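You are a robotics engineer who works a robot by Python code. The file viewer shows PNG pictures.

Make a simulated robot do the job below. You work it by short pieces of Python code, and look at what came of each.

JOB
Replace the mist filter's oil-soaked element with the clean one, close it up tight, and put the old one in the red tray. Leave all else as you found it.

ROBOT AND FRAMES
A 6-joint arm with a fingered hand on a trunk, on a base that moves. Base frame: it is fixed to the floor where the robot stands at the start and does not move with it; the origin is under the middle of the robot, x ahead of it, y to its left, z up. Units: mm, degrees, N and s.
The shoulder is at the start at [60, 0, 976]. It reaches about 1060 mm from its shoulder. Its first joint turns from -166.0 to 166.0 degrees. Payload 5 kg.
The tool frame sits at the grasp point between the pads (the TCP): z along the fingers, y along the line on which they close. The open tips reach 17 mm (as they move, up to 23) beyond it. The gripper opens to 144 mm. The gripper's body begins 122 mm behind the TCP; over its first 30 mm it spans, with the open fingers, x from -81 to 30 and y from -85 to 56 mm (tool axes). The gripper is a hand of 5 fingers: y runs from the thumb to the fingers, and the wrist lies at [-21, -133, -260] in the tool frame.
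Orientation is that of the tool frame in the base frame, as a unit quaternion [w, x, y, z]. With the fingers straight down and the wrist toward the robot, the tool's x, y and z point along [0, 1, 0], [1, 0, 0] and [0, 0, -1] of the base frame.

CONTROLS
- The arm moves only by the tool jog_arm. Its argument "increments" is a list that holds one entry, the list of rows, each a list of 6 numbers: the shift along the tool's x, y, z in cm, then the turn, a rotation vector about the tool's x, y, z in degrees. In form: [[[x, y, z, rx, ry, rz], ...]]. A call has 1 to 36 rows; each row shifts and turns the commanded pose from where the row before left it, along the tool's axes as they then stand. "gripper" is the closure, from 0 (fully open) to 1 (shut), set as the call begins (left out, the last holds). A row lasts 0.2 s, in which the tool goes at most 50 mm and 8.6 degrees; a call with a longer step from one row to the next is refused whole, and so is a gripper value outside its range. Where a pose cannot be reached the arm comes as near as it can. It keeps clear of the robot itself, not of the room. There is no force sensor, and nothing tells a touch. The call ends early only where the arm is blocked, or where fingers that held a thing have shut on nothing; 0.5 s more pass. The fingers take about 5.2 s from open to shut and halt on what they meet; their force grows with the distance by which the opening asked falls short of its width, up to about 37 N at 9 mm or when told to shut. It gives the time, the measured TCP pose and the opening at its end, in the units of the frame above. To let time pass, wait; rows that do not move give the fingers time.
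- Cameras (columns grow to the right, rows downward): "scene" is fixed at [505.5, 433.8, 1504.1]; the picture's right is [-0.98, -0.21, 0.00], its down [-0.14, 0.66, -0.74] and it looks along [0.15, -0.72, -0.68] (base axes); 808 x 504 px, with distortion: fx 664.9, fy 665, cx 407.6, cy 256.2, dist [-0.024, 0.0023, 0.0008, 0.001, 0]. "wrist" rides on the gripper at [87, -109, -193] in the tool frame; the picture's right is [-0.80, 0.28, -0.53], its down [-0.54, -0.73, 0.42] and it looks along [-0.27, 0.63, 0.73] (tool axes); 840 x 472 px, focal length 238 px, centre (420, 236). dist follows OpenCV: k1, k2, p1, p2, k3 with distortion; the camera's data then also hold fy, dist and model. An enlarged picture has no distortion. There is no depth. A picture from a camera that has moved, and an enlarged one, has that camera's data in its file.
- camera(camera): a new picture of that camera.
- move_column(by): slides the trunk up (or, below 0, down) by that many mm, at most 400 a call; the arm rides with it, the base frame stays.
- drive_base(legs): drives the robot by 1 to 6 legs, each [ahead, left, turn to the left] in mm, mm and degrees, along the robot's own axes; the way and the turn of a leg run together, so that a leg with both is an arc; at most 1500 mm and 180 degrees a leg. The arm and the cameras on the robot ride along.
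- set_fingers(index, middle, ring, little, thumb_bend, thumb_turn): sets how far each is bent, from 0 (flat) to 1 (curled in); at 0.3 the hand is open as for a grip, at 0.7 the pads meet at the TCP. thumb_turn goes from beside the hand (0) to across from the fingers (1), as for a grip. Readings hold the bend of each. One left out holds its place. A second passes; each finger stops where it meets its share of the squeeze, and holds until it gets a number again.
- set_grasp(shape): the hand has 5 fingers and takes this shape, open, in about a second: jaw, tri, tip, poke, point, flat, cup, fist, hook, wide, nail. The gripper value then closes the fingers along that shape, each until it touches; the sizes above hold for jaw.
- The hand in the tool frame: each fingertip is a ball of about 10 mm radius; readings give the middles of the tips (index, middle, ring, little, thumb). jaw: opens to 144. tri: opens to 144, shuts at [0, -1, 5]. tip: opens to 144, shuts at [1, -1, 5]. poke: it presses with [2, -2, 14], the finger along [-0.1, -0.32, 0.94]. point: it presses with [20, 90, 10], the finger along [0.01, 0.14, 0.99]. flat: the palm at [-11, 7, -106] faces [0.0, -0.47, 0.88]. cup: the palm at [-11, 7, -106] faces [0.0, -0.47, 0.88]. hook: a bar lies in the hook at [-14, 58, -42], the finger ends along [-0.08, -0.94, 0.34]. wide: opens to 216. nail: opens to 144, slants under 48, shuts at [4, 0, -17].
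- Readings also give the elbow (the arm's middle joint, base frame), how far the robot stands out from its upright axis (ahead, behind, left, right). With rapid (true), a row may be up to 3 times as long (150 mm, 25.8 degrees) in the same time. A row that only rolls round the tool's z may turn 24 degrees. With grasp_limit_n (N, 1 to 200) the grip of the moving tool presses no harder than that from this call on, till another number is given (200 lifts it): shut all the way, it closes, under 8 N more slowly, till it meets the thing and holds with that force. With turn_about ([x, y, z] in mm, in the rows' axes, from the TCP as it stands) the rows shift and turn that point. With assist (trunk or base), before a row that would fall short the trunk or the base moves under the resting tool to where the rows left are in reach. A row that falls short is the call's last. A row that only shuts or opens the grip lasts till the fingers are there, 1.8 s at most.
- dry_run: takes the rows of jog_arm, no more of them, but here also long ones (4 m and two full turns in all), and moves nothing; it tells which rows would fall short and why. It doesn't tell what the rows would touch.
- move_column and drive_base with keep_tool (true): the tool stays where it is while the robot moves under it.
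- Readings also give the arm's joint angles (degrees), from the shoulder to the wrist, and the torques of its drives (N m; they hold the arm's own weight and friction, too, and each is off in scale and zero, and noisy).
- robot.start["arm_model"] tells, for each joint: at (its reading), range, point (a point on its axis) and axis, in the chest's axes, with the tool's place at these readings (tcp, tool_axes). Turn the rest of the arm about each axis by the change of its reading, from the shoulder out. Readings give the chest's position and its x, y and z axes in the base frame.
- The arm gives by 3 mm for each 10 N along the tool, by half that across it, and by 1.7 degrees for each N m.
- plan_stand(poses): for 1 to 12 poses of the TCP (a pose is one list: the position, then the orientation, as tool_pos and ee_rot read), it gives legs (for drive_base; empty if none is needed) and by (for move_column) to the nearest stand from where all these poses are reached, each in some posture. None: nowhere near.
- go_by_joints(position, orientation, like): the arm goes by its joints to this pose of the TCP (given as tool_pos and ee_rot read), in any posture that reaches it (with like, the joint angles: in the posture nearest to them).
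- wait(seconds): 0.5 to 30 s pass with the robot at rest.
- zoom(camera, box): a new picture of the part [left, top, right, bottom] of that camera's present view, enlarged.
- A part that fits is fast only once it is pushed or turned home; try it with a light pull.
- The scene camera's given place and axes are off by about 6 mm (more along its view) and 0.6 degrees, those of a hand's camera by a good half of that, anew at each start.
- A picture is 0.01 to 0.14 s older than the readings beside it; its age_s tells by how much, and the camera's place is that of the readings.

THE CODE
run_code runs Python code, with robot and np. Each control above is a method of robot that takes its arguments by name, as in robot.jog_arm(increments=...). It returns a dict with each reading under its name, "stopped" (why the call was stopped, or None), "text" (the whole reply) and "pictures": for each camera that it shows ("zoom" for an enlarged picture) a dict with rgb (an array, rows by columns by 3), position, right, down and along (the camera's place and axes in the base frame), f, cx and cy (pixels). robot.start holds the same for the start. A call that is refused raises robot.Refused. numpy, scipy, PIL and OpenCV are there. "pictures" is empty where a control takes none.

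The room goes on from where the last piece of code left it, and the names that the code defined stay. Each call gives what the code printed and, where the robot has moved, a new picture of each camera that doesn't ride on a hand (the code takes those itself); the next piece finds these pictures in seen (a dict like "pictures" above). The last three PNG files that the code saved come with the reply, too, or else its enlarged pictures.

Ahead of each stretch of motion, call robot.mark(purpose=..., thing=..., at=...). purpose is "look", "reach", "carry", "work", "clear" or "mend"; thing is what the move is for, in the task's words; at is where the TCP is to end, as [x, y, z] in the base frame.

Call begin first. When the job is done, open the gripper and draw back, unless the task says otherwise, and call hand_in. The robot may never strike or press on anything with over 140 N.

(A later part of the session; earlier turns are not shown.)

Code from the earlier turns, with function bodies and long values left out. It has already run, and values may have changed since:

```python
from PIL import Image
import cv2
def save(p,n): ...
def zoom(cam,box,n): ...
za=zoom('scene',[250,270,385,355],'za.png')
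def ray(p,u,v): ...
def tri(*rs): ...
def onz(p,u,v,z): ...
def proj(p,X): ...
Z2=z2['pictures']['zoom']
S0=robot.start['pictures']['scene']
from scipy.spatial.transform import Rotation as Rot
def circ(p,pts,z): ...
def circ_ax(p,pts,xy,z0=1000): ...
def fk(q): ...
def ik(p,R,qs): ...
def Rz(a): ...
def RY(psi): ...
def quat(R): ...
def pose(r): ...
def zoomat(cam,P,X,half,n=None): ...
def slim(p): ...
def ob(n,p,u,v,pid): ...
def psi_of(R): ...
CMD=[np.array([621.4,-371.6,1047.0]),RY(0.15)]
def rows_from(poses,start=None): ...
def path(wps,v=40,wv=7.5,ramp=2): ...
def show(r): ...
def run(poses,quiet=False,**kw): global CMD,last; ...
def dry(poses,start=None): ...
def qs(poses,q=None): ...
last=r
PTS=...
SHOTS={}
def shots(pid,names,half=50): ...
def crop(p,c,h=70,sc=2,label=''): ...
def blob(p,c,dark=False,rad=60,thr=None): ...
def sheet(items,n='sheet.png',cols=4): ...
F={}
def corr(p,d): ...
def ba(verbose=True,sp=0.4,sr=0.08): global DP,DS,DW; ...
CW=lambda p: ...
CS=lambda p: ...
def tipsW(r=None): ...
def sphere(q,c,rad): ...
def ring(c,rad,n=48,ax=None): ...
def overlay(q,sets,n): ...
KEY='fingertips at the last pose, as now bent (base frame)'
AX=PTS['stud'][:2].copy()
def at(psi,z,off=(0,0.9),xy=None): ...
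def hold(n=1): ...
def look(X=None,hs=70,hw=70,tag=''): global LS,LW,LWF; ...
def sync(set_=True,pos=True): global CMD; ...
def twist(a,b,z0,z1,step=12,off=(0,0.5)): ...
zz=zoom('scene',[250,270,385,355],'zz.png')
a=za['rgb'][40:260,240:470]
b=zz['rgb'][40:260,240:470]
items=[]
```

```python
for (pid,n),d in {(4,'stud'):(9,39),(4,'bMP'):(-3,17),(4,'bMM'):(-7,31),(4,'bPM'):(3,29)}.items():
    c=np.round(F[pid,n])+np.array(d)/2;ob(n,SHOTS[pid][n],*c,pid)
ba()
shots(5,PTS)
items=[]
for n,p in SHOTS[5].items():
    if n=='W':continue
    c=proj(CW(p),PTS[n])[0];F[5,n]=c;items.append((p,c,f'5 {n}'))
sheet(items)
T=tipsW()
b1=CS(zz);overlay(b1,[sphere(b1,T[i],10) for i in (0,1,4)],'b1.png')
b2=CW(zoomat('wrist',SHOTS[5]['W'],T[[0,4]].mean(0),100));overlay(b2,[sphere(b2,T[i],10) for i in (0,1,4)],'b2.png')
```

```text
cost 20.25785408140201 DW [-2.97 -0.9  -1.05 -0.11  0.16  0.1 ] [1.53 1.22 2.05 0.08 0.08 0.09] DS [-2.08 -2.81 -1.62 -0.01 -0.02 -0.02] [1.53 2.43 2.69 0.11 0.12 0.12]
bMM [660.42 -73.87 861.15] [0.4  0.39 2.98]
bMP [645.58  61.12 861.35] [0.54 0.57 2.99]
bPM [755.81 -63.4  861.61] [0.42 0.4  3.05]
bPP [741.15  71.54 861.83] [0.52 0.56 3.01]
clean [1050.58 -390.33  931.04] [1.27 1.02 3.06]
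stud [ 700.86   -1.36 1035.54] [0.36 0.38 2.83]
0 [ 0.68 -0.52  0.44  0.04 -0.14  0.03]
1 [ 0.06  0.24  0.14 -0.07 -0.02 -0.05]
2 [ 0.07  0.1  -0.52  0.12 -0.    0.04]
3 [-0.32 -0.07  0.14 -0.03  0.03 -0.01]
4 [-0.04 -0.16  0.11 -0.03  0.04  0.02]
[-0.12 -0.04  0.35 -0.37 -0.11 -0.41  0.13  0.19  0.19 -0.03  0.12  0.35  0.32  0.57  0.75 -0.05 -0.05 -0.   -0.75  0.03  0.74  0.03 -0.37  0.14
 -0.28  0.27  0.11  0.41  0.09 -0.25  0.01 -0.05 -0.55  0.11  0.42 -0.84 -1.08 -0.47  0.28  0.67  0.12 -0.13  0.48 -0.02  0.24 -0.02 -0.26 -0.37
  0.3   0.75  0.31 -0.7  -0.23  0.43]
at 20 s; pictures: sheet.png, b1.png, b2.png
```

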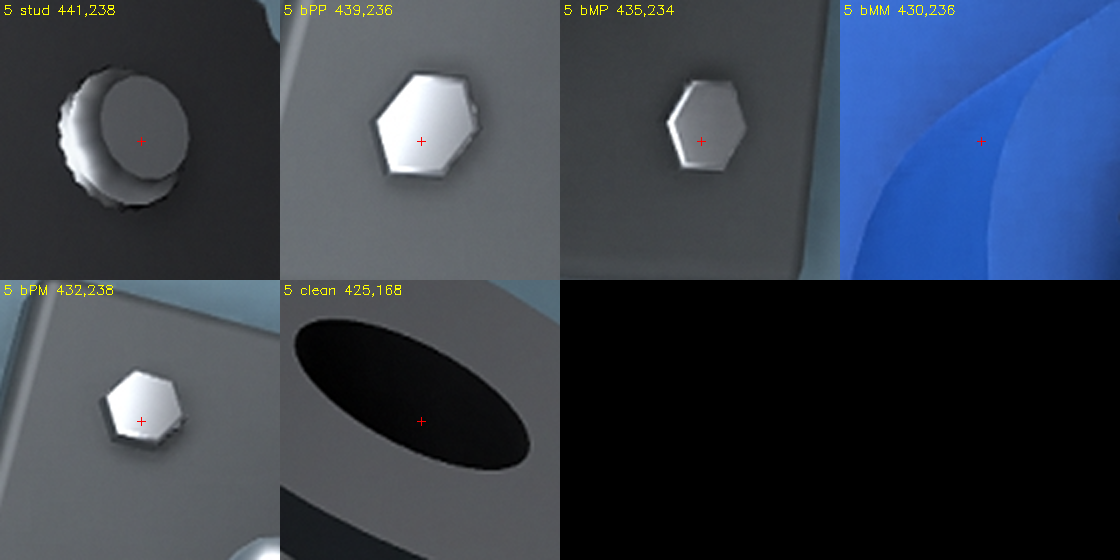

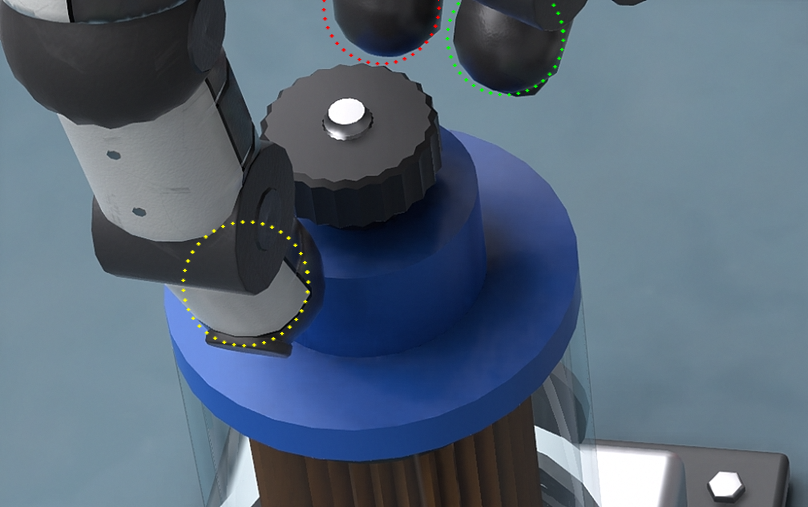

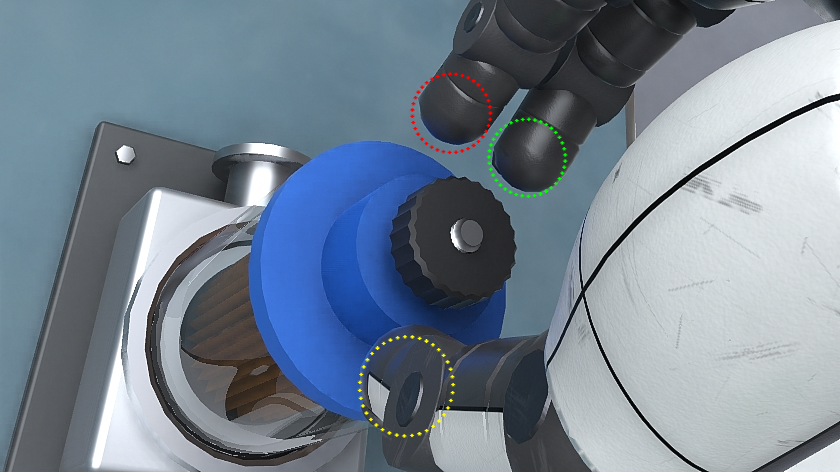

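```python
for (pid,n),d in {(5,'stud'):(4,-14),(5,'bPP'):(5,-17),(5,'bMP'):(7,-16),(5,'bPM'):(3,-15),(5,'clean'):(-9,-26)}.items():
    c=np.round(F[pid,n])+np.array(d)/2;ob(n,SHOTS[pid][n],*c,pid)
ba(sp=0.5,sr=0.15)
AX=PTS['stud'][:2].copy()
sync()
robot.mark(purpose='work',thing='unscrew the knurled nut',at=list(at(125,1035)))
run([(at(-100,1031.8,(0,0.5)),RY(-100))]*2,gripper=1,grasp_limit_n=18)
tw=twist(-100,125,1031.8,1032.6)
tw=[(p+[0,0,3*max(0,1-(len(tw)-1-i)/4)],R) for i,(p,R) in enumerate(tw)]
run(tw);look(hw=60);sync(False)
```

```text
cost 16.10756218365275 DW [-3.02 -0.98 -1.   -0.16  0.15  0.12] [1.55 1.24 2.06 0.11 0.1  0.11] DS [-2.12 -2.82 -1.6  -0.01 -0.03 -0.  ] [1.68 2.44 2.87 0.12 0.13 0.14]
bMM [660.59 -73.83 861.11] [0.55 0.55 3.08]
bMP [645.77  61.18 861.36] [0.7  0.73 3.09]
bPM [756.   -63.43 861.53] [0.59 0.53 3.16]
bPP [741.39  71.54 861.77] [0.67 0.71 3.11]
clean [1050.77 -390.53  930.98] [1.63 1.27 3.23]
stud [ 700.99   -1.34 1035.53] [0.45 0.46 2.85]
0 [ 0.79 -0.59  0.43  0.08 -0.14  0.02]
1 [ 0.2   0.13  0.09 -0.05 -0.01 -0.06]
2 [ 0.09  0.26 -0.56  0.19  0.    0.06]
3 [-0.38 -0.1   0.01  0.    0.03 -0.02]
4 [-0.05 -0.24  0.09 -0.04  0.08  0.03]
5 [-0.15  0.08  0.23 -0.15 -0.04  0.01]
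[-0.11 -0.03  0.14 -0.32 -0.15 -0.4   0.18  0.22  0.2  -0.04  0.11  0.3   0.33  0.55  0.73 -0.08 -0.05  0.   -0.5   0.05  0.79 -0.02 -0.41  0.05
 -0.13  0.13  0.09  0.29  0.09 -0.29  0.03  0.17 -0.41  0.14  0.21 -0.59 -0.86 -0.3   0.14  0.51  0.21 -0.05  0.43 -0.08  0.13 -0.12 -0.22 -0.3
  0.13  0.33  0.31 -0.5  -0.14  0.46  0.05 -0.1   0.18  0.21 -0.48 -0.27  0.02  0.15  0.06  0.12]
cmd [ 699.41   -0.15 1033.34] vs book [-0.46  0.04  1.54] [ 0.01 -0.01 -0.05] vs measured [-1.19  0.95  0.24] [-0.1   0.12  0.05]
t 21.2 pos [ 700.4   -1.8 1030.6] err [-0.67 -0.95 -1.2 ] psi -99.9 roterr [0.01 0.11 0.13] w 33.4 stopped None
  tips [[11.1, 23.9, 5.0], [-12.2, 25.1, 4.3], [0.1, -28.2, 4.7]] q [-36.0, 17.0, 0.0, 79.8, -81.0, 140.9, 78.1] tq [1.69, -26.41, 1.43, -13.39, -2.54, -0.81, -0.03]
t 25.9 pos [ 700.5   -0.6 1032. ] err [-0.77  1.15 -3.6 ] psi 124.8 roterr [ 0.51  0.28 -0.2 ] w 21.8 stopped None
  tips [[11.7, 17.7, 5.7], [-12.6, 21.1, 6.2], [0.1, -22.4, 3.3]] q [-9.7, 16.2, 0.0, 81.1, -8.6, 122.9, -157.5] tq [3.66, -29.79, 1.51, -18.02, 2.98, 1.07, -0.25]
cmd [ 701.37   -2.39 1034.29] vs book [ 0.1  -0.64 -1.31] [-0.02  0.   -0.04] vs measured [ 0.87 -1.79  2.29] [-0.53 -0.28  0.16]
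at 26 s; pictures: scene, s.png, w.png
```

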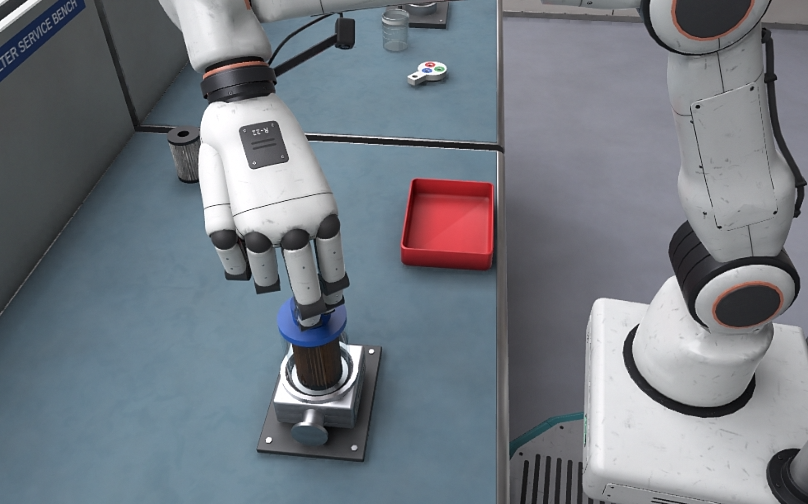

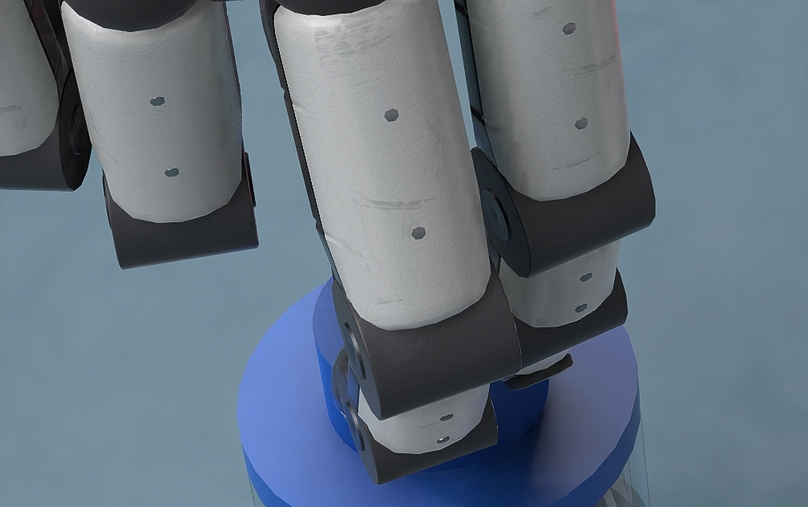

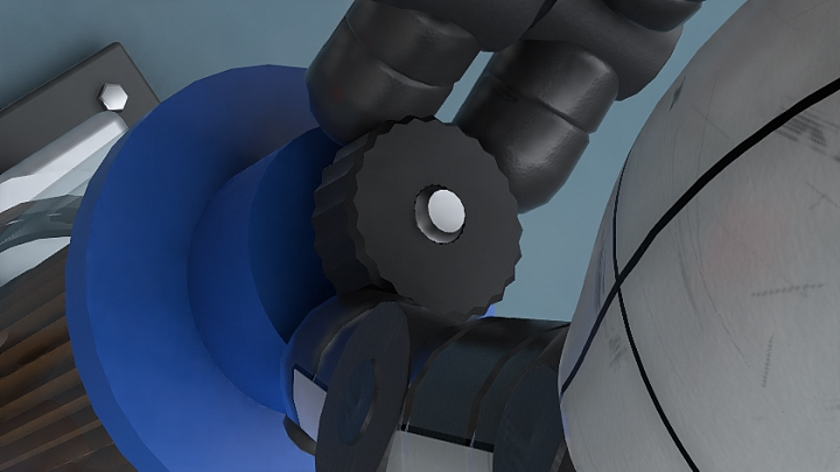

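```python
def nut_rise():
    zz=robot.zoom(camera='scene',box=[250,270,385,355])['pictures']['zoom']
    t=za['rgb'][60:100,300:430].astype(np.float32);im=zz['rgb'][0:110,280:450].astype(np.float32)
    m=cv2.matchTemplate(im,t,cv2.TM_CCOEFF_NORMED);_,mx,_,(x,y)=cv2.minMaxLoc(m)
    return zz,(x-20,y-60,round(mx,2),round((60-y)/4.2,2))
def unscrew(z):
    global zz
    robot.mark(purpose='work',thing='unscrew the knurled nut',at=list(at(125,z+3)))
    run(hold()+twist(125,-100,z+1.5,z,step=20),gripper=0.7)
    zz,m=nut_rise();print('rise',m);save(zz,'zz.png')
    run(hold(),gripper=1,grasp_limit_n=18)
    tw=twist(-100,125,z,z+0.8)
    tw=[(p+[0,0,3*max(0,1-(len(tw)-1-i)/4)],R) for i,(p,R) in enumerate(tw)]
    run(tw)
    global LW,LWF
    LWF=robot.camera(camera='wrist')['pictures']['wrist'];LW=CW(zoomat('wrist',CW(LWF),PTS['stud']-[0,0,8],60,'w.png'))
unscrew(1033)
```

```text
t 30.6 pos [ 700.4   -0.2 1032.9] err [-0.67  0.65 -0.1 ] psi -100.2 roterr [-0.12 -0.1  -0.21] w 44.5 stopped None
  tips [[12.0, 32.4, 5.5], [-12.9, 31.9, 5.7], [-0.9, -33.1, 3.2]] q [-36.1, 17.3, 0.0, 79.4, -81.6, 141.6, 78.0] tq [2.12, -25.68, 1.44, -13.89, -2.71, -0.64, -0.03]
rise (5, 0, 0.62, 0.0)
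t 32.3 pos [ 700.1    0.  1032.6] err [-0.97  0.85 -0.4 ] psi -100.2 roterr [-0.34  0.03 -0.21] w 20.1 stopped None
  tips [[13.2, 18.1, 6.2], [-12.0, 21.6, 4.6], [-0.1, -22.7, 4.3]] q [-36.2, 17.4, 0.0, 79.3, -81.9, 142.0, 77.5] tq [2.5, -26.36, 1.37, -13.1, -2.54, -0.89, -0.03]
t 37.0 pos [ 700.1   -1.8 1031.9] err [-1.17 -0.05 -4.9 ] psi 124.7 roterr [ 0.29 -0.15 -0.31] w 21.3 stopped None
  tips [[13.8, 18.4, 5.5], [-13.0, 20.4, 5.4], [0.2, -21.1, 4.7]] q [-9.6, 15.9, 0.0, 81.2, -8.7, 122.6, -157.3] tq [2.69, -28.03, 1.26, -16.71, 3.17, 2.35, -0.17]
at 37 s; pictures: scene, zz.png, w.png
```

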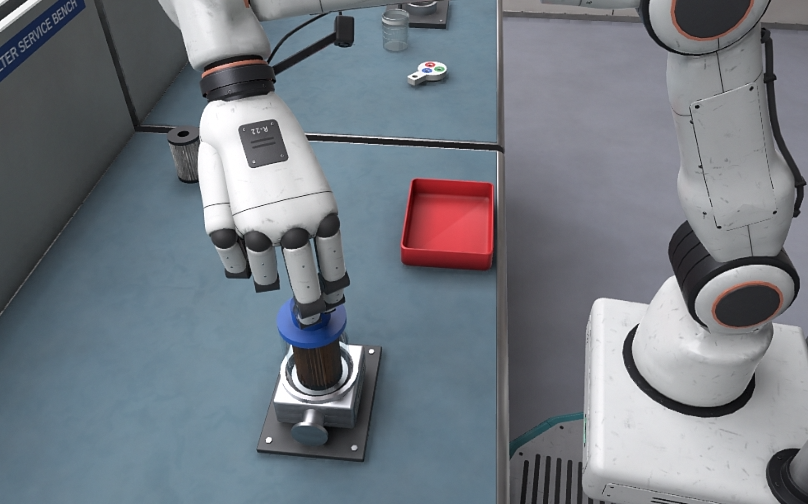

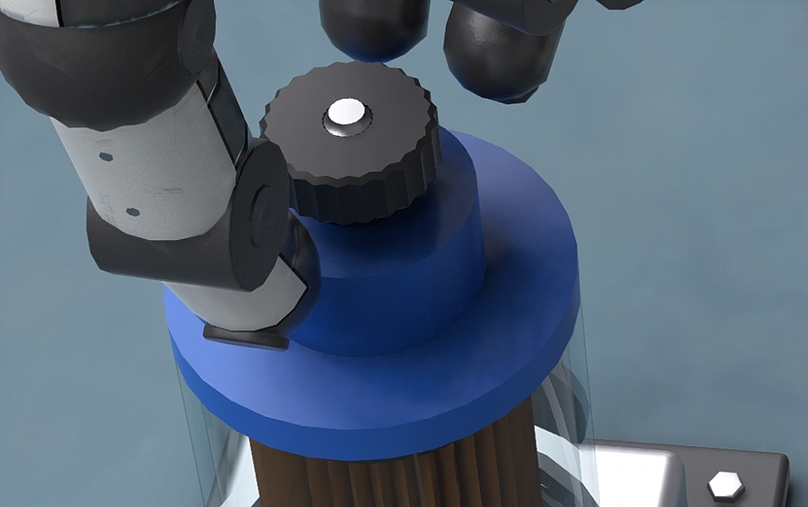

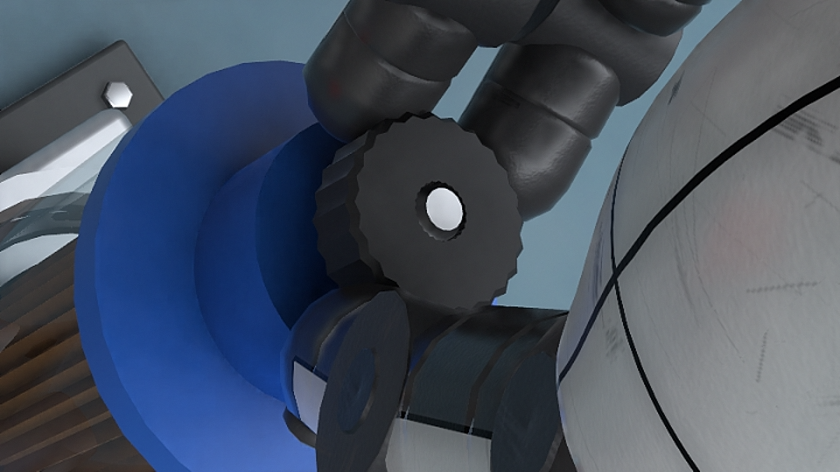

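```python
sync(False)
def rect(q,c,half=20,sc=14):
    n=2*half*sc;g=(np.arange(n)-n/2+0.5)/sc;X,Y=np.meshgrid(g,-g)
    P=np.c_[X.ravel()+c[0],Y.ravel()+c[1],np.full(n*n,c[2])];uv=proj(q,P).astype(np.float32)
    return cv2.remap(q['rgb'],uv[:,0].reshape(n,n),uv[:,1].reshape(n,n),cv2.INTER_CUBIC)
print(onz(LW,444.5,209,PTS['stud'][2]),proj(LW,PTS['bMP']))
print(last['text'])
ax=onz(CS(za),346.5,111,PTS['stud'][2])[:2];print(ax)
print('nut top',circ_ax(CS(za),[(260,137),(438,115),(345,68),(352,193),(290,181),(420,168),(283,92)],ax,1030))
print('nut bottom',circ_ax(CS(za),[(268,189),(298,219),(356,231),(400,219),(437,180)],ax,1020))
print('boss top',circ_ax(CS(za),[(243,215),(270,257),(350,282),(420,263),(465,222),(477,185),(450,136)],ax))
print('lid top',circ_ax(CS(za),[(162,295),(200,380),(270,422),(350,433),(450,412),(540,350),(578,260),(530,172),(205,195)],ax))
Image.fromarray(np.hstack([rect(CS(za),[*ax,1031.8]),rect(CS(zz),[*ax,1033.3]),rect(LW,[*ax,1034.1])])).save('r.png')
```

```text
cmd [ 701.19   -1.54 1035.04] vs book [-0.09  0.21 -1.76] [-0.01  0.   -0.08] vs measured [1.09 0.26 3.14] [-0.29  0.15  0.23]
[ 699.13   -1.24 1035.53] [[120.79 101.57]]
time: 37.0
tool_pos: [700.1, -1.8, 1031.9]
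ee_rot: [0.002, -0.298, 0.954, 0.002]
grip_width: 21.3
shape: tri
bend: [0.65, 0.65, 1.0, 1.0, 0.64, 1.0]
fingertips: [[13.8, 18.4, 5.5], [-13.0, 20.4, 5.4], [-35.3, -5.8, -93.4], [-52.4, -7.9, -100.0], [0.2, -21.1, 4.7]]
joint angles: [-9.6, 15.9, 0.0, 81.2, -8.7, 122.6, -157.3]
joint torques: [2.69, -28.03, 1.26, -16.71, 3.17, 2.35, -0.17]
elbow: [385.1, -171.5, 1308.7]
joints allow a turn about the tool's z of: [240.0, -10.0]
trunk travel left (down, up): [-385.0, 205.0]
robot x, y, heading: [190.8, -188.1, -0.2]
stands out: [668.0, 319.0, 319.0, 319.0]
chest position: [194.1, -190.5, 975.3]
chest axes: [[1.0, -0.0032, -0.001], [0.0032, 1.0, -0.0009], [0.001, 0.0009, 1.0]]
[700.97  -1.28]
nut top (array([1031.09,   14.97]), np.float64(0.59))
nut bottom (array([1021.96,   14.74]), np.float64(0.25))
boss top (array([1015.3 ,   19.89]), np.float64(0.25))
lid top (array([995.52,  35.94]), np.float64(0.43))
at 37 s; pictures: scene, r.png
```

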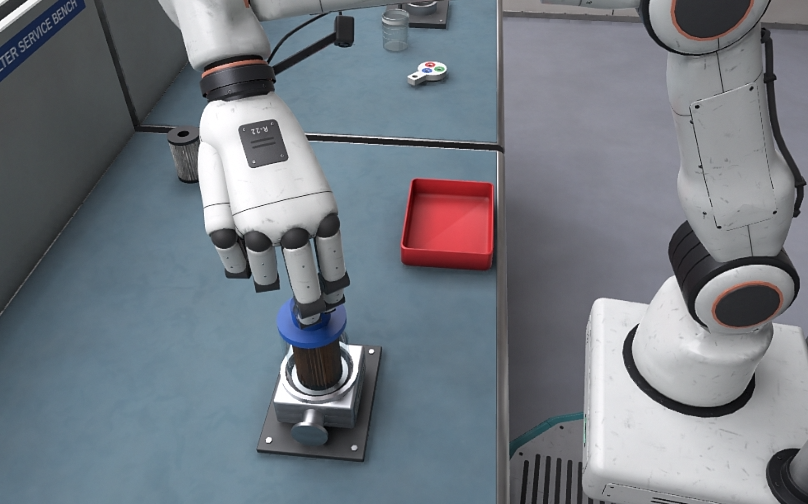

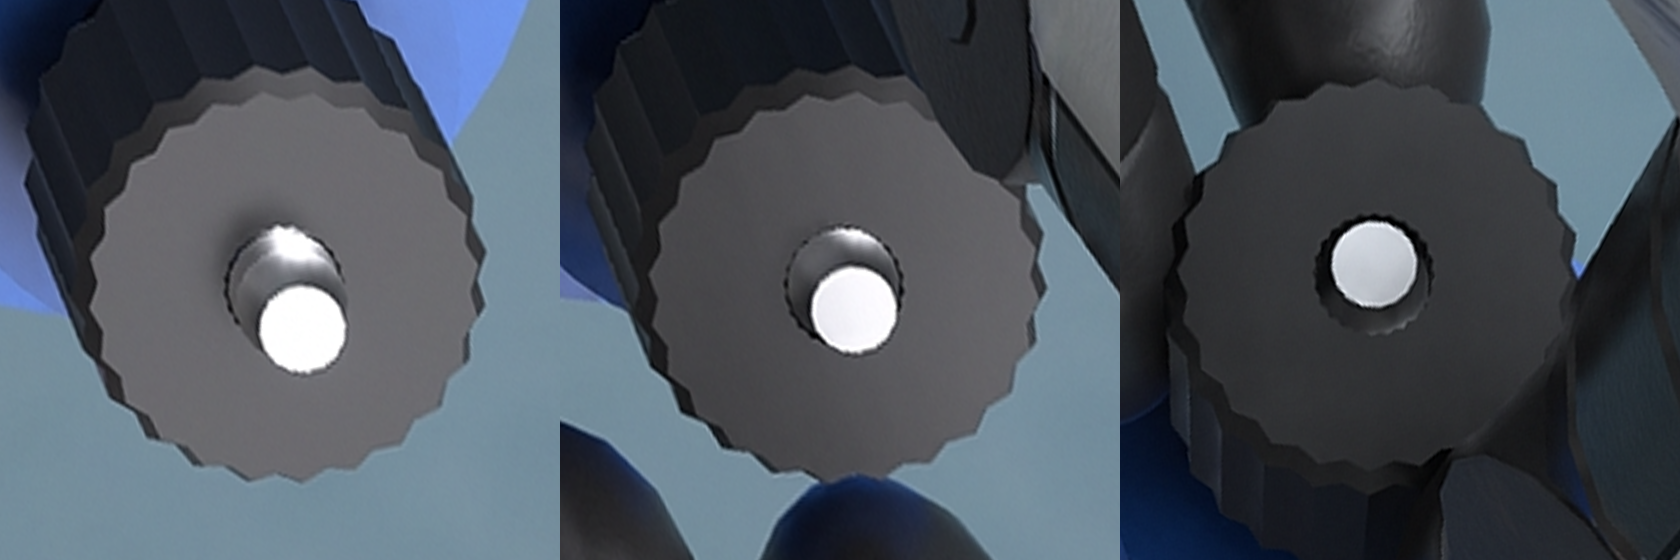

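```python
run([(CMD[0]+[0,0,3],CMD[1])])
def wl(X=None,h=60,n='w.png'):
    global LW,LWF
    LWF=robot.camera(camera='wrist')['pictures']['wrist'];LW=CW(zoomat('wrist',CW(LWF),PTS['stud']-[0,0,8] if X is None else X,h,n))
wl()
```

```text
t 37.3 pos [ 700.2   -1.9 1032.4] err [-1.07 -0.15 -7.4 ] psi 124.8 roterr [ 0.18  0.18 -0.2 ] w 21.3 stopped None
  tips [[13.8, 18.4, 5.5], [-13.0, 20.4, 5.4], [0.2, -21.1, 4.7]] q [-9.6, 16.1, 0.0, 80.8, -9.0, 123.2, -157.3] tq [3.65, -30.4, 1.29, -18.43, 3.25, 2.57, -0.11]
at 37 s; pictures: scene, w.png
```

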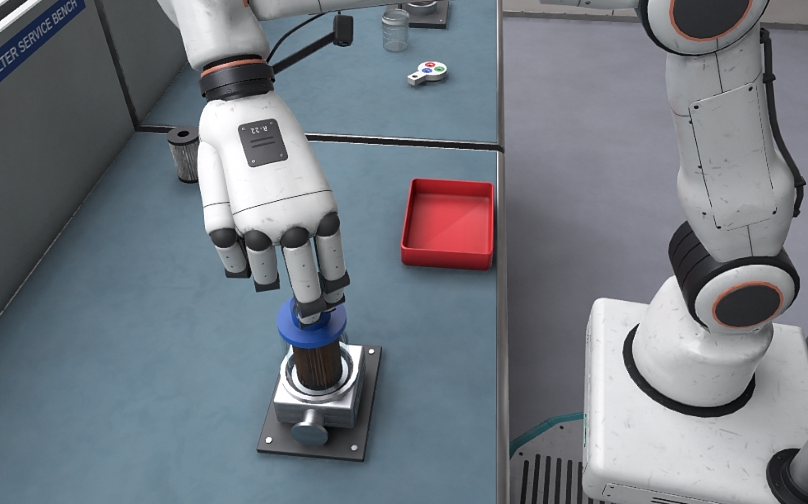

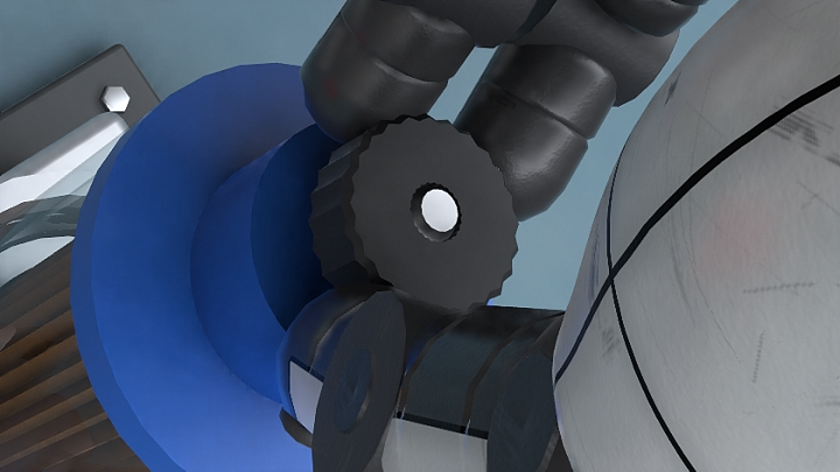

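```python
def unscrew(z):
    global zz
    robot.mark(purpose='work',thing='unscrew the knurled nut',at=list(at(125,z+3)))
    a=(at(125,z+1,(0,0.5)),RY(125))
    run([a,a]+twist(125,-100,z+1,z,step=20),gripper=0.7)
    zz=zoom('scene',[250,270,385,355],'zz.png')
    run(hold(),gripper=1,grasp_limit_n=18)
    tw=twist(-100,125,z,z+2)
    tw=[(p+[0,0,3.5*max(0,1-(len(tw)-1-i)/4)],R) for i,(p,R) in enumerate(tw)]
    run(tw);wl()
unscrew(1034)
```

```text
t 41.4 pos [ 701.1   -1.3 1032.4] err [ 0.03 -0.45 -1.6 ] psi -100.4 roterr [ 0.08 -0.35 -0.44] w 43.0 stopped None
  tips [[12.2, 32.0, 5.6], [-12.2, 31.0, 5.8], [0.3, -33.0, 4.5]] q [-36.1, 17.0, 0.0, 79.6, -81.4, 141.4, 78.2] tq [2.38, -25.7, 1.1, -13.84, -2.63, -0.69, -0.09]
t 43.3 pos [ 700.    -0.8 1031.9] err [-1.07  0.05 -2.1 ] psi -100.2 roterr [ 0.    0.   -0.21] w 22.1 stopped None
  tips [[13.6, 17.8, 6.2], [-11.9, 19.0, 5.0], [-0.2, -24.1, 3.5]] q [-36.1, 17.2, 0.0, 79.5, -81.5, 141.6, 77.8] tq [2.13, -26.83, 1.41, -13.69, -2.79, -1.05, 0.0]
t 47.9 pos [ 698.8   -1.4 1033.5] err [-2.47  0.35 -6.  ] psi 124.8 roterr [ 0.47 -0.33 -0.2 ] w 21.7 stopped None
  tips [[12.6, 19.0, 5.5], [-13.7, 19.0, 4.3], [-0.4, -21.8, 3.2]] q [-9.7, 15.7, 0.0, 81.3, -8.6, 122.6, -157.5] tq [3.18, -31.56, 1.41, -17.47, 3.23, 3.29, 0.01]
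at 48 s; pictures: scene, zz.png, w.png
```

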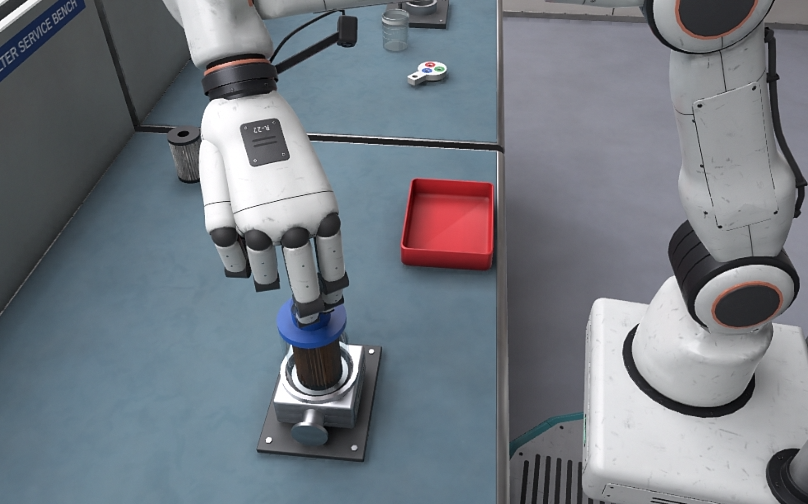

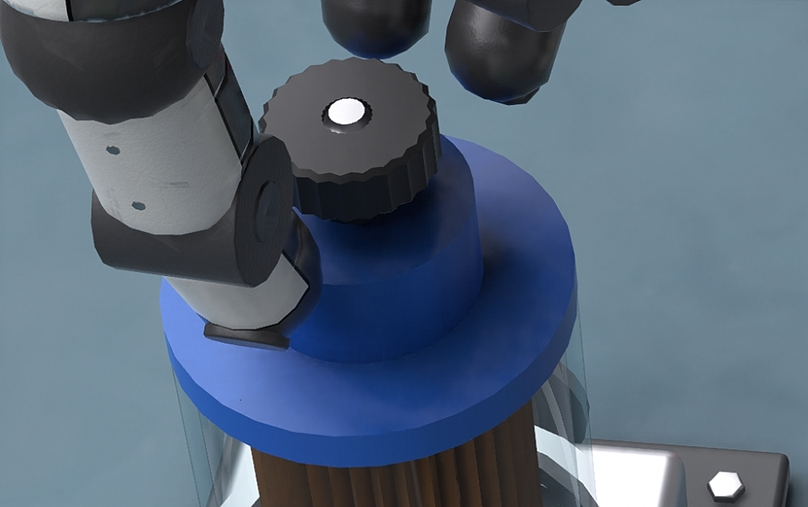

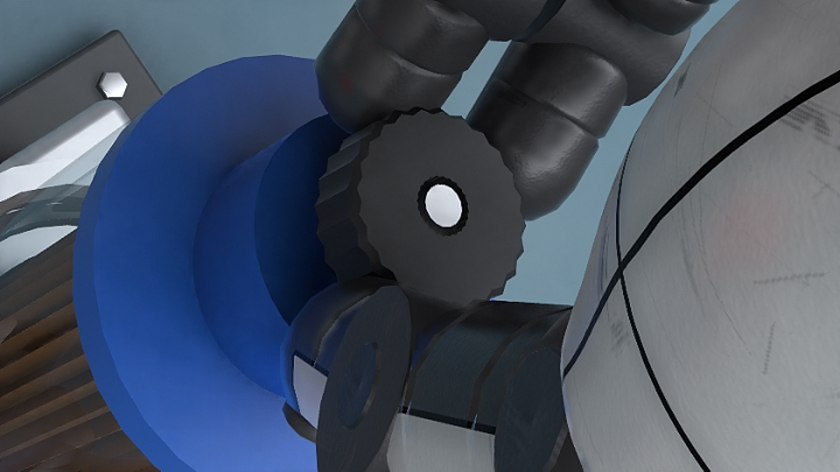

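```python
CMD[0]=CMD[0]+[-0.6,0,-1.6]
unscrew(1035)
```

```text
t 51.9 pos [ 700.9    0.4 1035.4] err [-0.17  1.25  0.4 ] psi -100.2 roterr [-0.13 -0.22 -0.21] w 44.9 stopped None
  tips [[12.3, 32.1, 5.0], [-11.9, 31.1, 5.8], [-0.5, -33.1, 3.7]] q [-36.2, 17.2, 0.0, 79.0, -82.3, 142.3, 77.2] tq [1.78, -25.38, 1.13, -13.96, -2.72, -0.71, -0.06]
t 53.6 pos [ 700.6    0.2 1035.2] err [-0.47  1.05  0.2 ] psi -100.1 roterr [-0.24 -0.09 -0.1 ] w 18.7 stopped None
  tips [[11.6, 17.7, 6.3], [-11.9, 18.8, 5.7], [-0.1, -23.5, 4.3]] q [-36.2, 17.3, 0.0, 79.0, -82.4, 142.5, 77.0] tq [1.75, -26.73, 1.28, -13.81, -2.62, -0.91, -0.01]
t 58.3 pos [ 701.1   -1.8 1036. ] err [-0.17 -0.05 -4.5 ] psi 124.8 roterr [ 0.03 -0.11 -0.2 ] w 17.2 stopped None
  tips [[12.6, 18.8, 5.5], [-13.3, 19.7, 6.9], [-0.1, -20.7, 4.2]] q [-9.9, 16.0, 0.0, 80.3, -9.5, 123.5, -157.2] tq [2.83, -30.46, 1.37, -17.98, 3.89, 2.55, -0.14]
at 58 s; pictures: scene, zz.png, w.png
```

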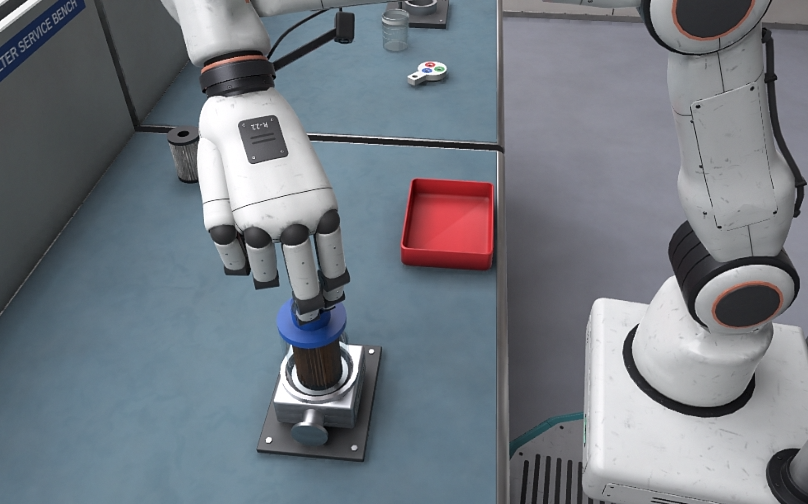

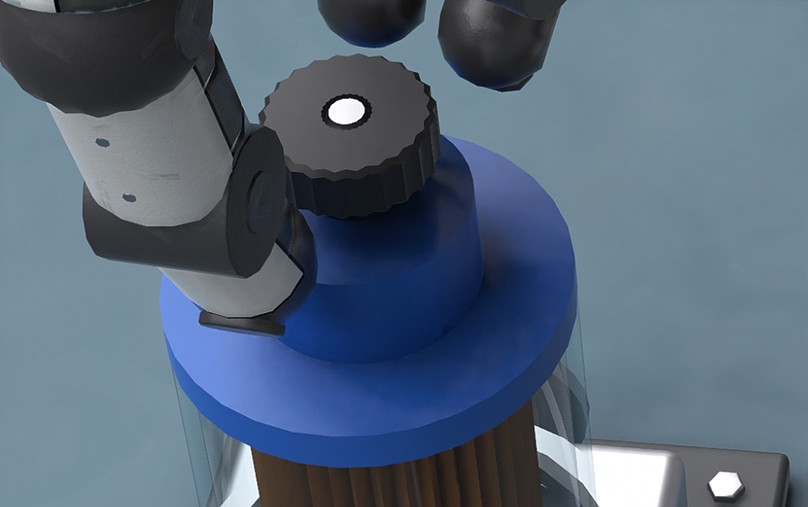

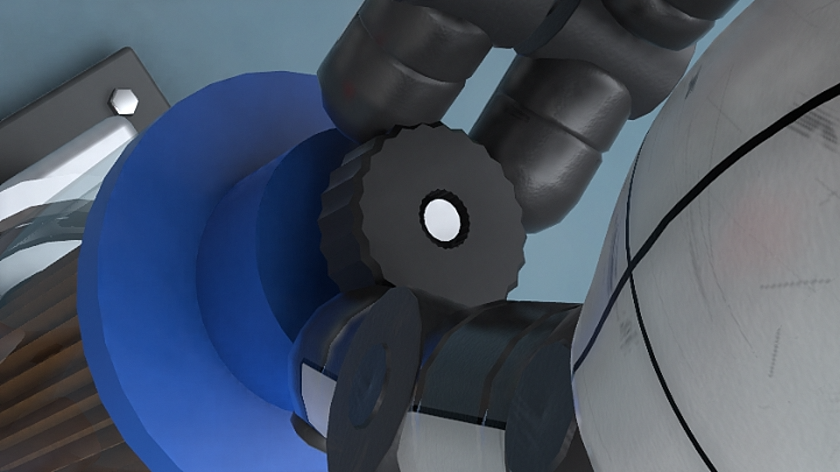

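```python
def unscrew(z,N=14):
    global zz
    robot.mark(purpose='work',thing='unscrew the knurled nut',at=list(at(125,z+3)))
    a=(at(125,z+1,(0,0.5)),RY(125))
    run([a,a]+twist(125,-100,z+1,z,step=20),gripper=0.7,quiet=True)
    zz=zoom('scene',[250,262,385,347],'zz.png')
    z0=run(hold(),gripper=1,grasp_limit_n=N)['tool_pos'][2]
    tw=twist(-100,125,z,z+2)
    tw=[(p+[0,0,3.5*max(0,1-(len(tw)-1-i)/4)],R) for i,(p,R) in enumerate(tw)]
    r=run(tw);wl();return r['tool_pos'][2]-z0,r['joint torques'][1]
NS=5
for k in range(2):
    dz,tq=unscrew(1032+0.76*NS);NS+=1;print('stroke',NS,'rose',dz,tq)
    if dz>2.6 or tq>-28.5: break
```

```text
t 64.0 pos [ 699.8   -0.1 1035.5] err [-1.27  0.75 -0.3 ] psi -100.1 roterr [-0.22  0.13 -0.1 ] w 21.7 stopped None
  tips [[13.0, 18.2, 5.5], [-12.0, 17.8, 6.7], [-0.1, -23.6, 4.0]] q [-36.1, 17.2, 0.0, 79.2, -82.2, 142.4, 77.0] tq [1.72, -26.98, 1.2, -14.4, -2.5, -1.05, 0.03]
t 68.7 pos [ 700.7   -0.2 1037. ] err [-0.57  1.55 -4.3 ] psi 124.9 roterr [ 0.03 -0.11 -0.09] w 20.8 stopped None
  tips [[13.3, 19.0, 5.0], [-12.0, 17.8, 6.7], [0.4, -23.3, 4.0]] q [-9.9, 16.1, 0.0, 80.3, -9.4, 123.5, -157.3] tq [3.96, -30.61, 1.21, -17.49, 2.17, 2.59, -0.03]
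stroke 6 rose 1.5 -30.61
t 74.7 pos [ 700.3   -0.3 1036.6] err [-0.77  0.55  0.04] psi -100.1 roterr [ 0.1  -0.12 -0.1 ] w 24.2 stopped None
  tips [[12.9, 18.7, 6.0], [-12.2, 20.4, 4.5], [1.5, -24.0, 3.3]] q [-36.0, 17.2, 0.0, 78.9, -82.1, 142.5, 76.9] tq [1.61, -25.78, 1.34, -13.86, -2.87, -0.87, 0.0]
t 79.4 pos [ 700.7    0.5 1041.1] err [-0.57  2.25 -0.96] psi 124.8 roterr [ 0.07 -0.22 -0.2 ] w 22.6 stopped None
  tips [[12.9, 18.7, 6.0], [-11.9, 19.5, 5.7], [0.5, -23.5, 3.1]] q [-9.9, 15.9, 0.0, 79.8, -9.7, 124.0, -157.2] tq [2.38, -26.04, 1.27, -15.11, 2.53, 1.99, -0.08]
stroke 7 rose 4.5 -26.04
at 79 s; pictures: scene, zz.png, w.png
```

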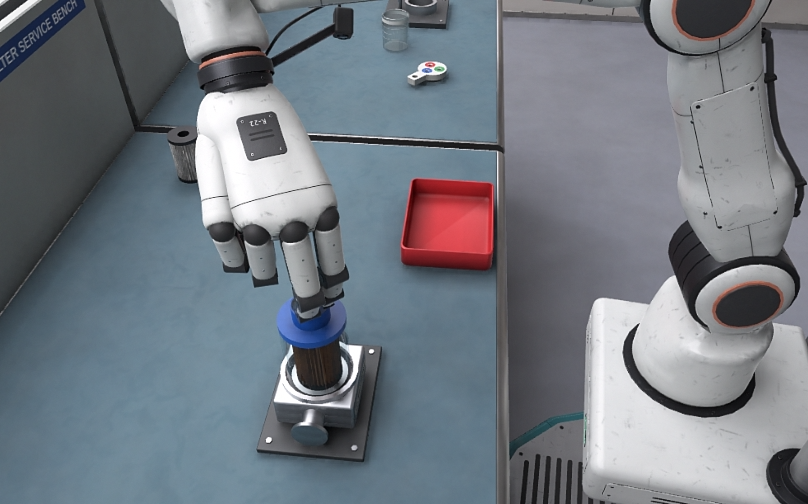

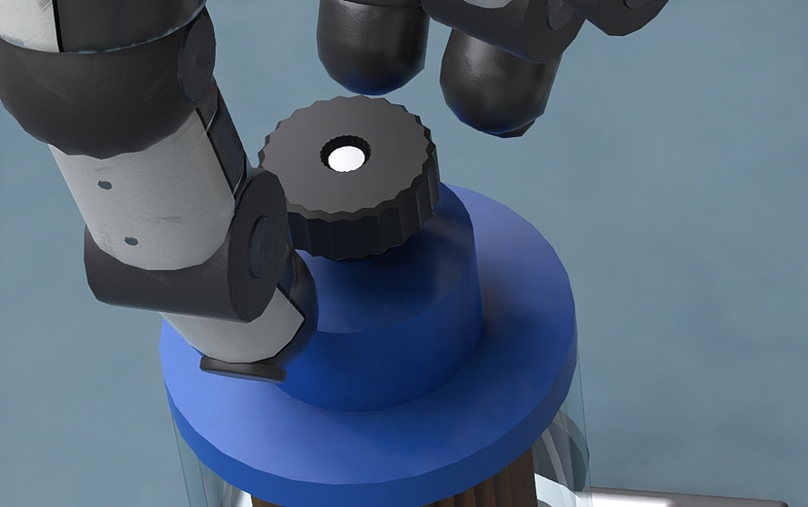

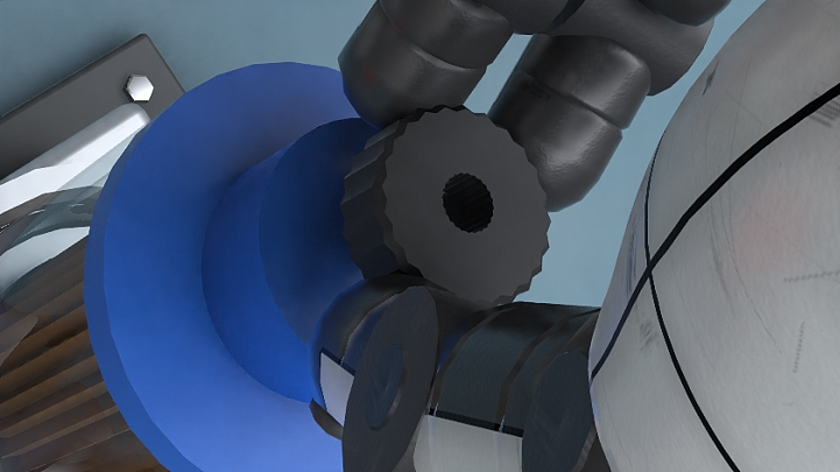

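```python
print('bench from clean bottom',circ_ax(CS(Z2),[(341,387),(370,408),(410,414),(470,400),(505,375),(515,355)],onz(CS(Z2),366,135,PTS['clean'][2])[:2],850))
NUT=np.array([805.,-205.])
robot.mark(purpose='carry',thing='knurled nut',at=[*NUT,868])
p0=CMD[0].copy();p0[1]-=0.5
up=[(np.array([*p0[:2],z]),RY(125)) for z in (1046,1052,1060,1072)]
keep=CMD;CMD=list(up[-1]);pp=path([([730,-70,1078],108),([795,-190,960],60),([*NUT,878],45)]);CMD=keep
print(np.c_[[p for p,_ in pp],qs(pp)]);dry(up+pp)
run(up+pp);look(np.array([*NUT,868]),hs=67,hw=60)
```

```text
bench from clean bottom (array([851.17,  25.99]), np.float64(0.2))
[[ 705.65  -13.02 1074.25   -8.17   16.29   75.06  -12.58  129.77 -157.52    0.  ]
 [ 714.27  -34.09 1076.92   -5.21   15.66   75.52  -11.09  128.13 -154.7     0.  ]
 [ 726.56  -62.64 1077.99   -1.21   14.88   76.4    -8.42  124.82 -149.87    0.  ]
 [ 738.    -86.39 1075.95    2.13   14.14   77.65   -5.27  120.48 -144.26    0.  ]
 [ 749.46 -108.95 1066.69    5.16   13.48   79.79   -1.69  114.82 -138.47    0.  ]
 [ 760.68 -130.18 1051.27    7.86   12.9    82.68    2.15  108.17 -132.67    0.  ]
 [ 771.32 -149.63 1031.04   10.17   12.42   86.11    6.12  100.75 -126.92    0.  ]
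 [ 781.06 -166.79 1007.27   12.05   12.02   89.94   10.18   92.76 -121.23    0.  ]
 [ 789.51 -181.12  981.24   13.43   11.67   94.05   14.31   84.32 -115.56    0.  ]
 [ 796.29 -192.03  953.81   14.27   11.32   98.39   18.55   75.5  -109.85    0.  ]
 [ 801.45 -200.02  916.97   14.62   11.59  103.41   23.67   65.6  -105.02    0.  ]
 [ 803.94 -203.61  891.03   14.61   12.18  106.51   27.36   59.22 -102.65    0.  ]
 [ 805.   -205.    878.     14.54   12.57  107.99   29.33   56.06 -101.62    0.  ]]
every row is in reach
fingertips at the last pose, as now bent (base frame): [[807.0, -182.0, 871.0], [825.0, -200.0, 872.0], [823.0, -234.0, 970.0], [834.0, -248.0, 977.0], [786.0, -220.0, 874.0]]
t 83.9 pos [ 802.  -204.9  876.6] err [-3.   0.1 -1.4] psi 44.6 roterr [-0.02  0.26 -0.39] w 22.5 stopped None
  tips [[12.8, 17.5, 4.3], [-11.9, 19.5, 5.7], [0.6, -24.0, 4.2]] q [14.4, 12.0, 0.0, 108.6, 29.2, 55.8, -101.0] tq [1.53, -24.43, 1.27, -15.36, 2.46, 0.49, -0.04]
at 84 s; pictures: scene, s.png, w.png
```

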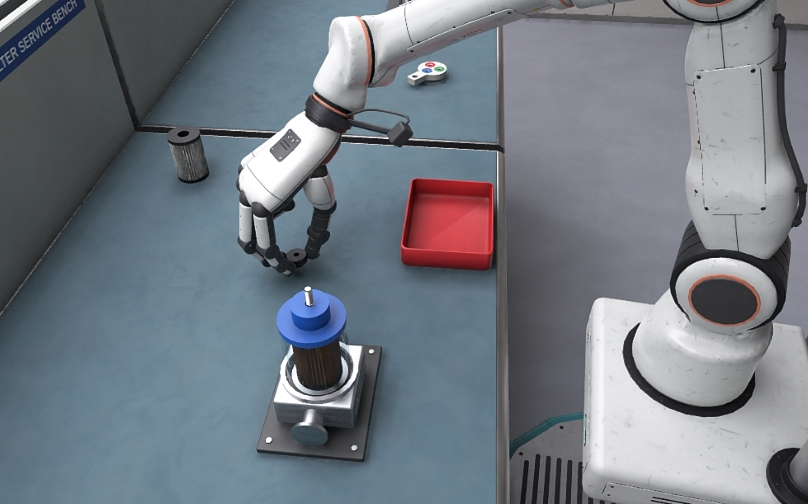

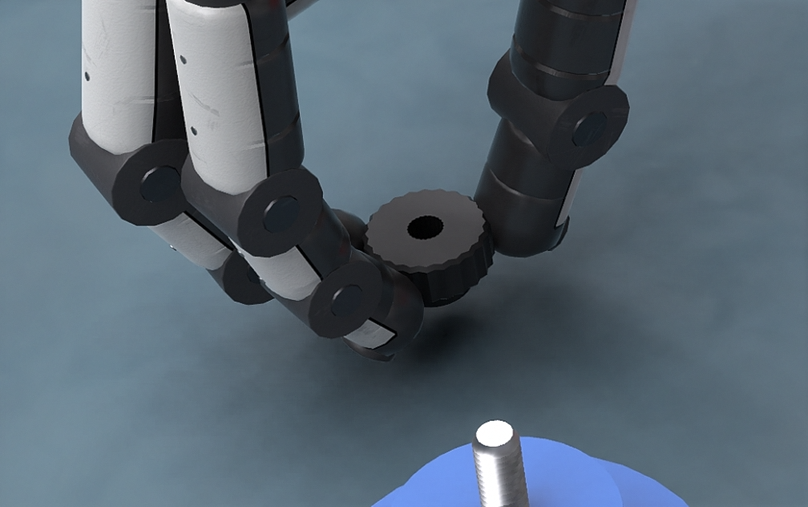

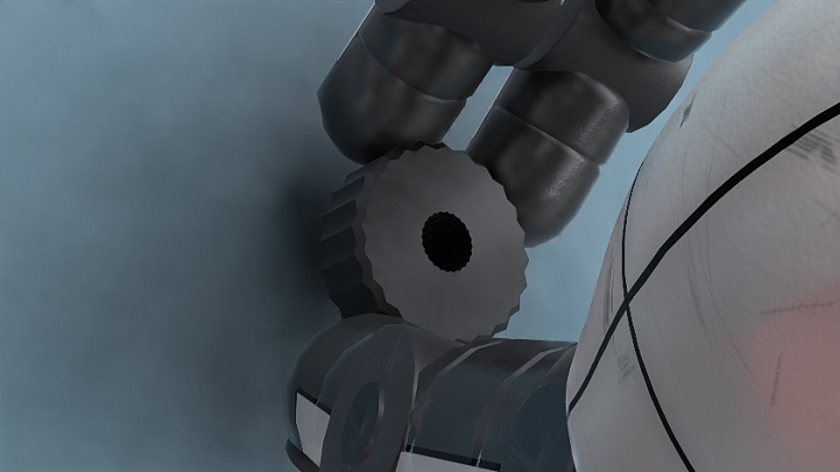

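```python
X,e=tri(ray(LS,425.5,228),ray(LW,447,241.5));print(X,e,pose(last)[1].T@(X-pose(last)[0]))
dz=float(np.clip(X[2]-868.2,7,10));print(dz)
run([(CMD[0]-[0,0,dz*f_],CMD[1]) for f_ in (0.5,0.85,1)])
robot.mark(purpose='clear',thing='knurled nut',at=[*NUT,900])
run(hold(),gripper=0.66)
look(np.array([*NUT,868]),hs=67,hw=60)
```

```text
[ 802.4  -207.66  877.56] [0.22, 0.22] [-2.24 -1.66 -0.96]
9.360075857468814
t 85.0 pos [ 802.9 -203.5  868.4] err [-2.1   1.5  -0.24] psi 44.6 roterr [-0.12  0.3  -0.39] w 23.1 stopped None
  tips [[12.8, 17.5, 4.3], [-11.9, 19.5, 5.7], [0.6, -24.0, 4.2]] q [14.3, 12.7, 0.0, 108.9, 30.0, 54.9, -101.6] tq [1.76, -22.74, 1.29, -14.2, 2.25, 0.37, -0.07]
t 86.5 pos [ 803.  -203.7  868.5] err [-2.    1.3  -0.14] psi 44.6 roterr [-0.12  0.3  -0.39] w 58.9 stopped None
  tips [[12.0, 38.7, 5.4], [-12.3, 39.0, 5.0], [0.8, -41.3, 4.3]] q [14.3, 12.7, 0.0, 108.9, 30.0, 54.9, -101.6] tq [1.37, -23.21, 1.27, -14.04, 2.4, 0.58, -0.05]
at 86 s; pictures: scene, s.png, w.png
```

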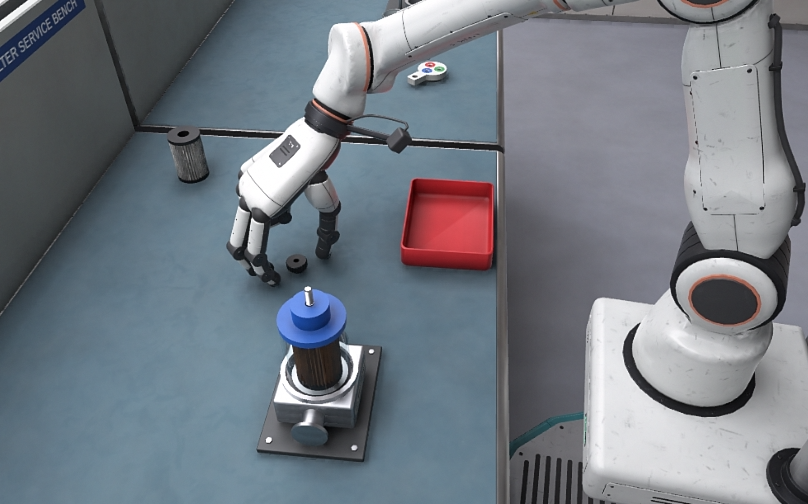

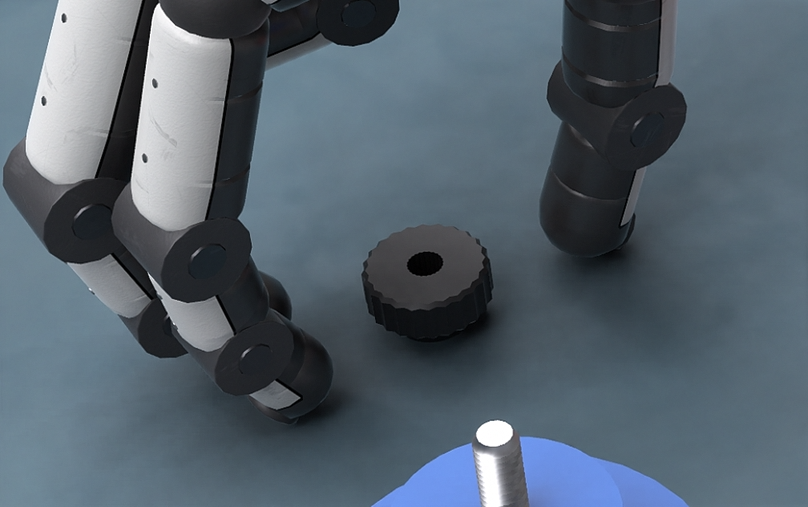

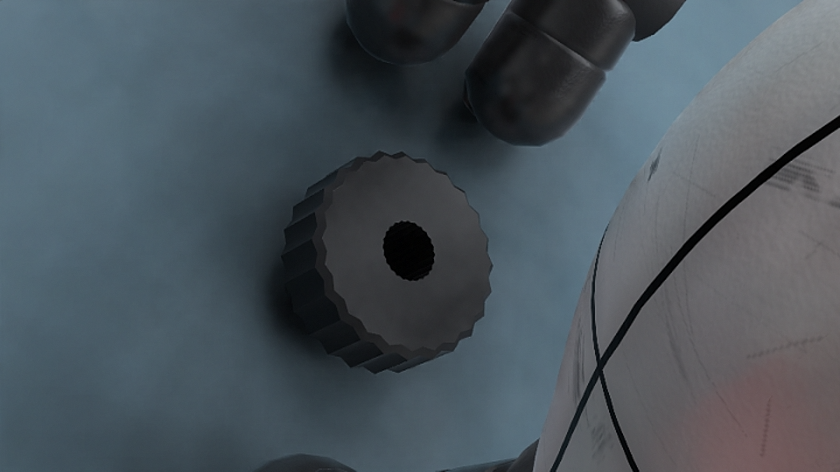

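```python
NUTTOP,e=tri(ray(LS,424,263.5),ray(LW,409,251));print(NUTTOP,e)
CMD[0]=CMD[0]+[-0.8,0.9,0]
robot.mark(purpose='reach',thing='filter bowl (blue boss)',at=list(at(30,1014,(0,0))))
pp=path([([805,-205,900],45),([770,-140,1040],40),(at(30,1060,(0,0)),30)])
print(np.array([p for p,_ in pp]))
run(pp,gripper=0.52)
look(np.array([*AX,1015]),hs=90,hw=90)
```

```text
[ 803.47 -206.45  866.97] [0.41, 0.41]
[[ 804.79 -204.81  881.67]
 [ 804.86 -204.74  907.78]
 [ 801.03 -197.75  946.05]
 [ 793.87 -184.61  982.22]
 [ 783.96 -166.25 1015.31]
 [ 769.97 -139.94 1040.02]
 [ 752.74 -106.21 1049.89]
 [ 735.49  -71.53 1055.76]
 [ 718.24  -36.5  1058.97]
 [ 706.74  -13.07 1059.89]
 [ 700.99   -1.34 1060.  ]]
t 89.3 pos [ 699.4   -1.7 1057.7] err [-1.59 -0.36 -2.3 ] psi 30.0 roterr [-0.14  0.21 -0.  ] w 70.0 stopped None
  tips [[11.9, 44.9, 6.3], [-12.4, 43.7, 5.5], [-0.2, -46.3, 4.6]] q [-17.2, -15.1, 0.0, 111.6, -4.4, 55.8, -32.2] tq [2.27, -13.52, 1.28, -17.37, 0.91, -2.35, -0.06]
at 89 s; pictures: scene, s.png, w.png
```

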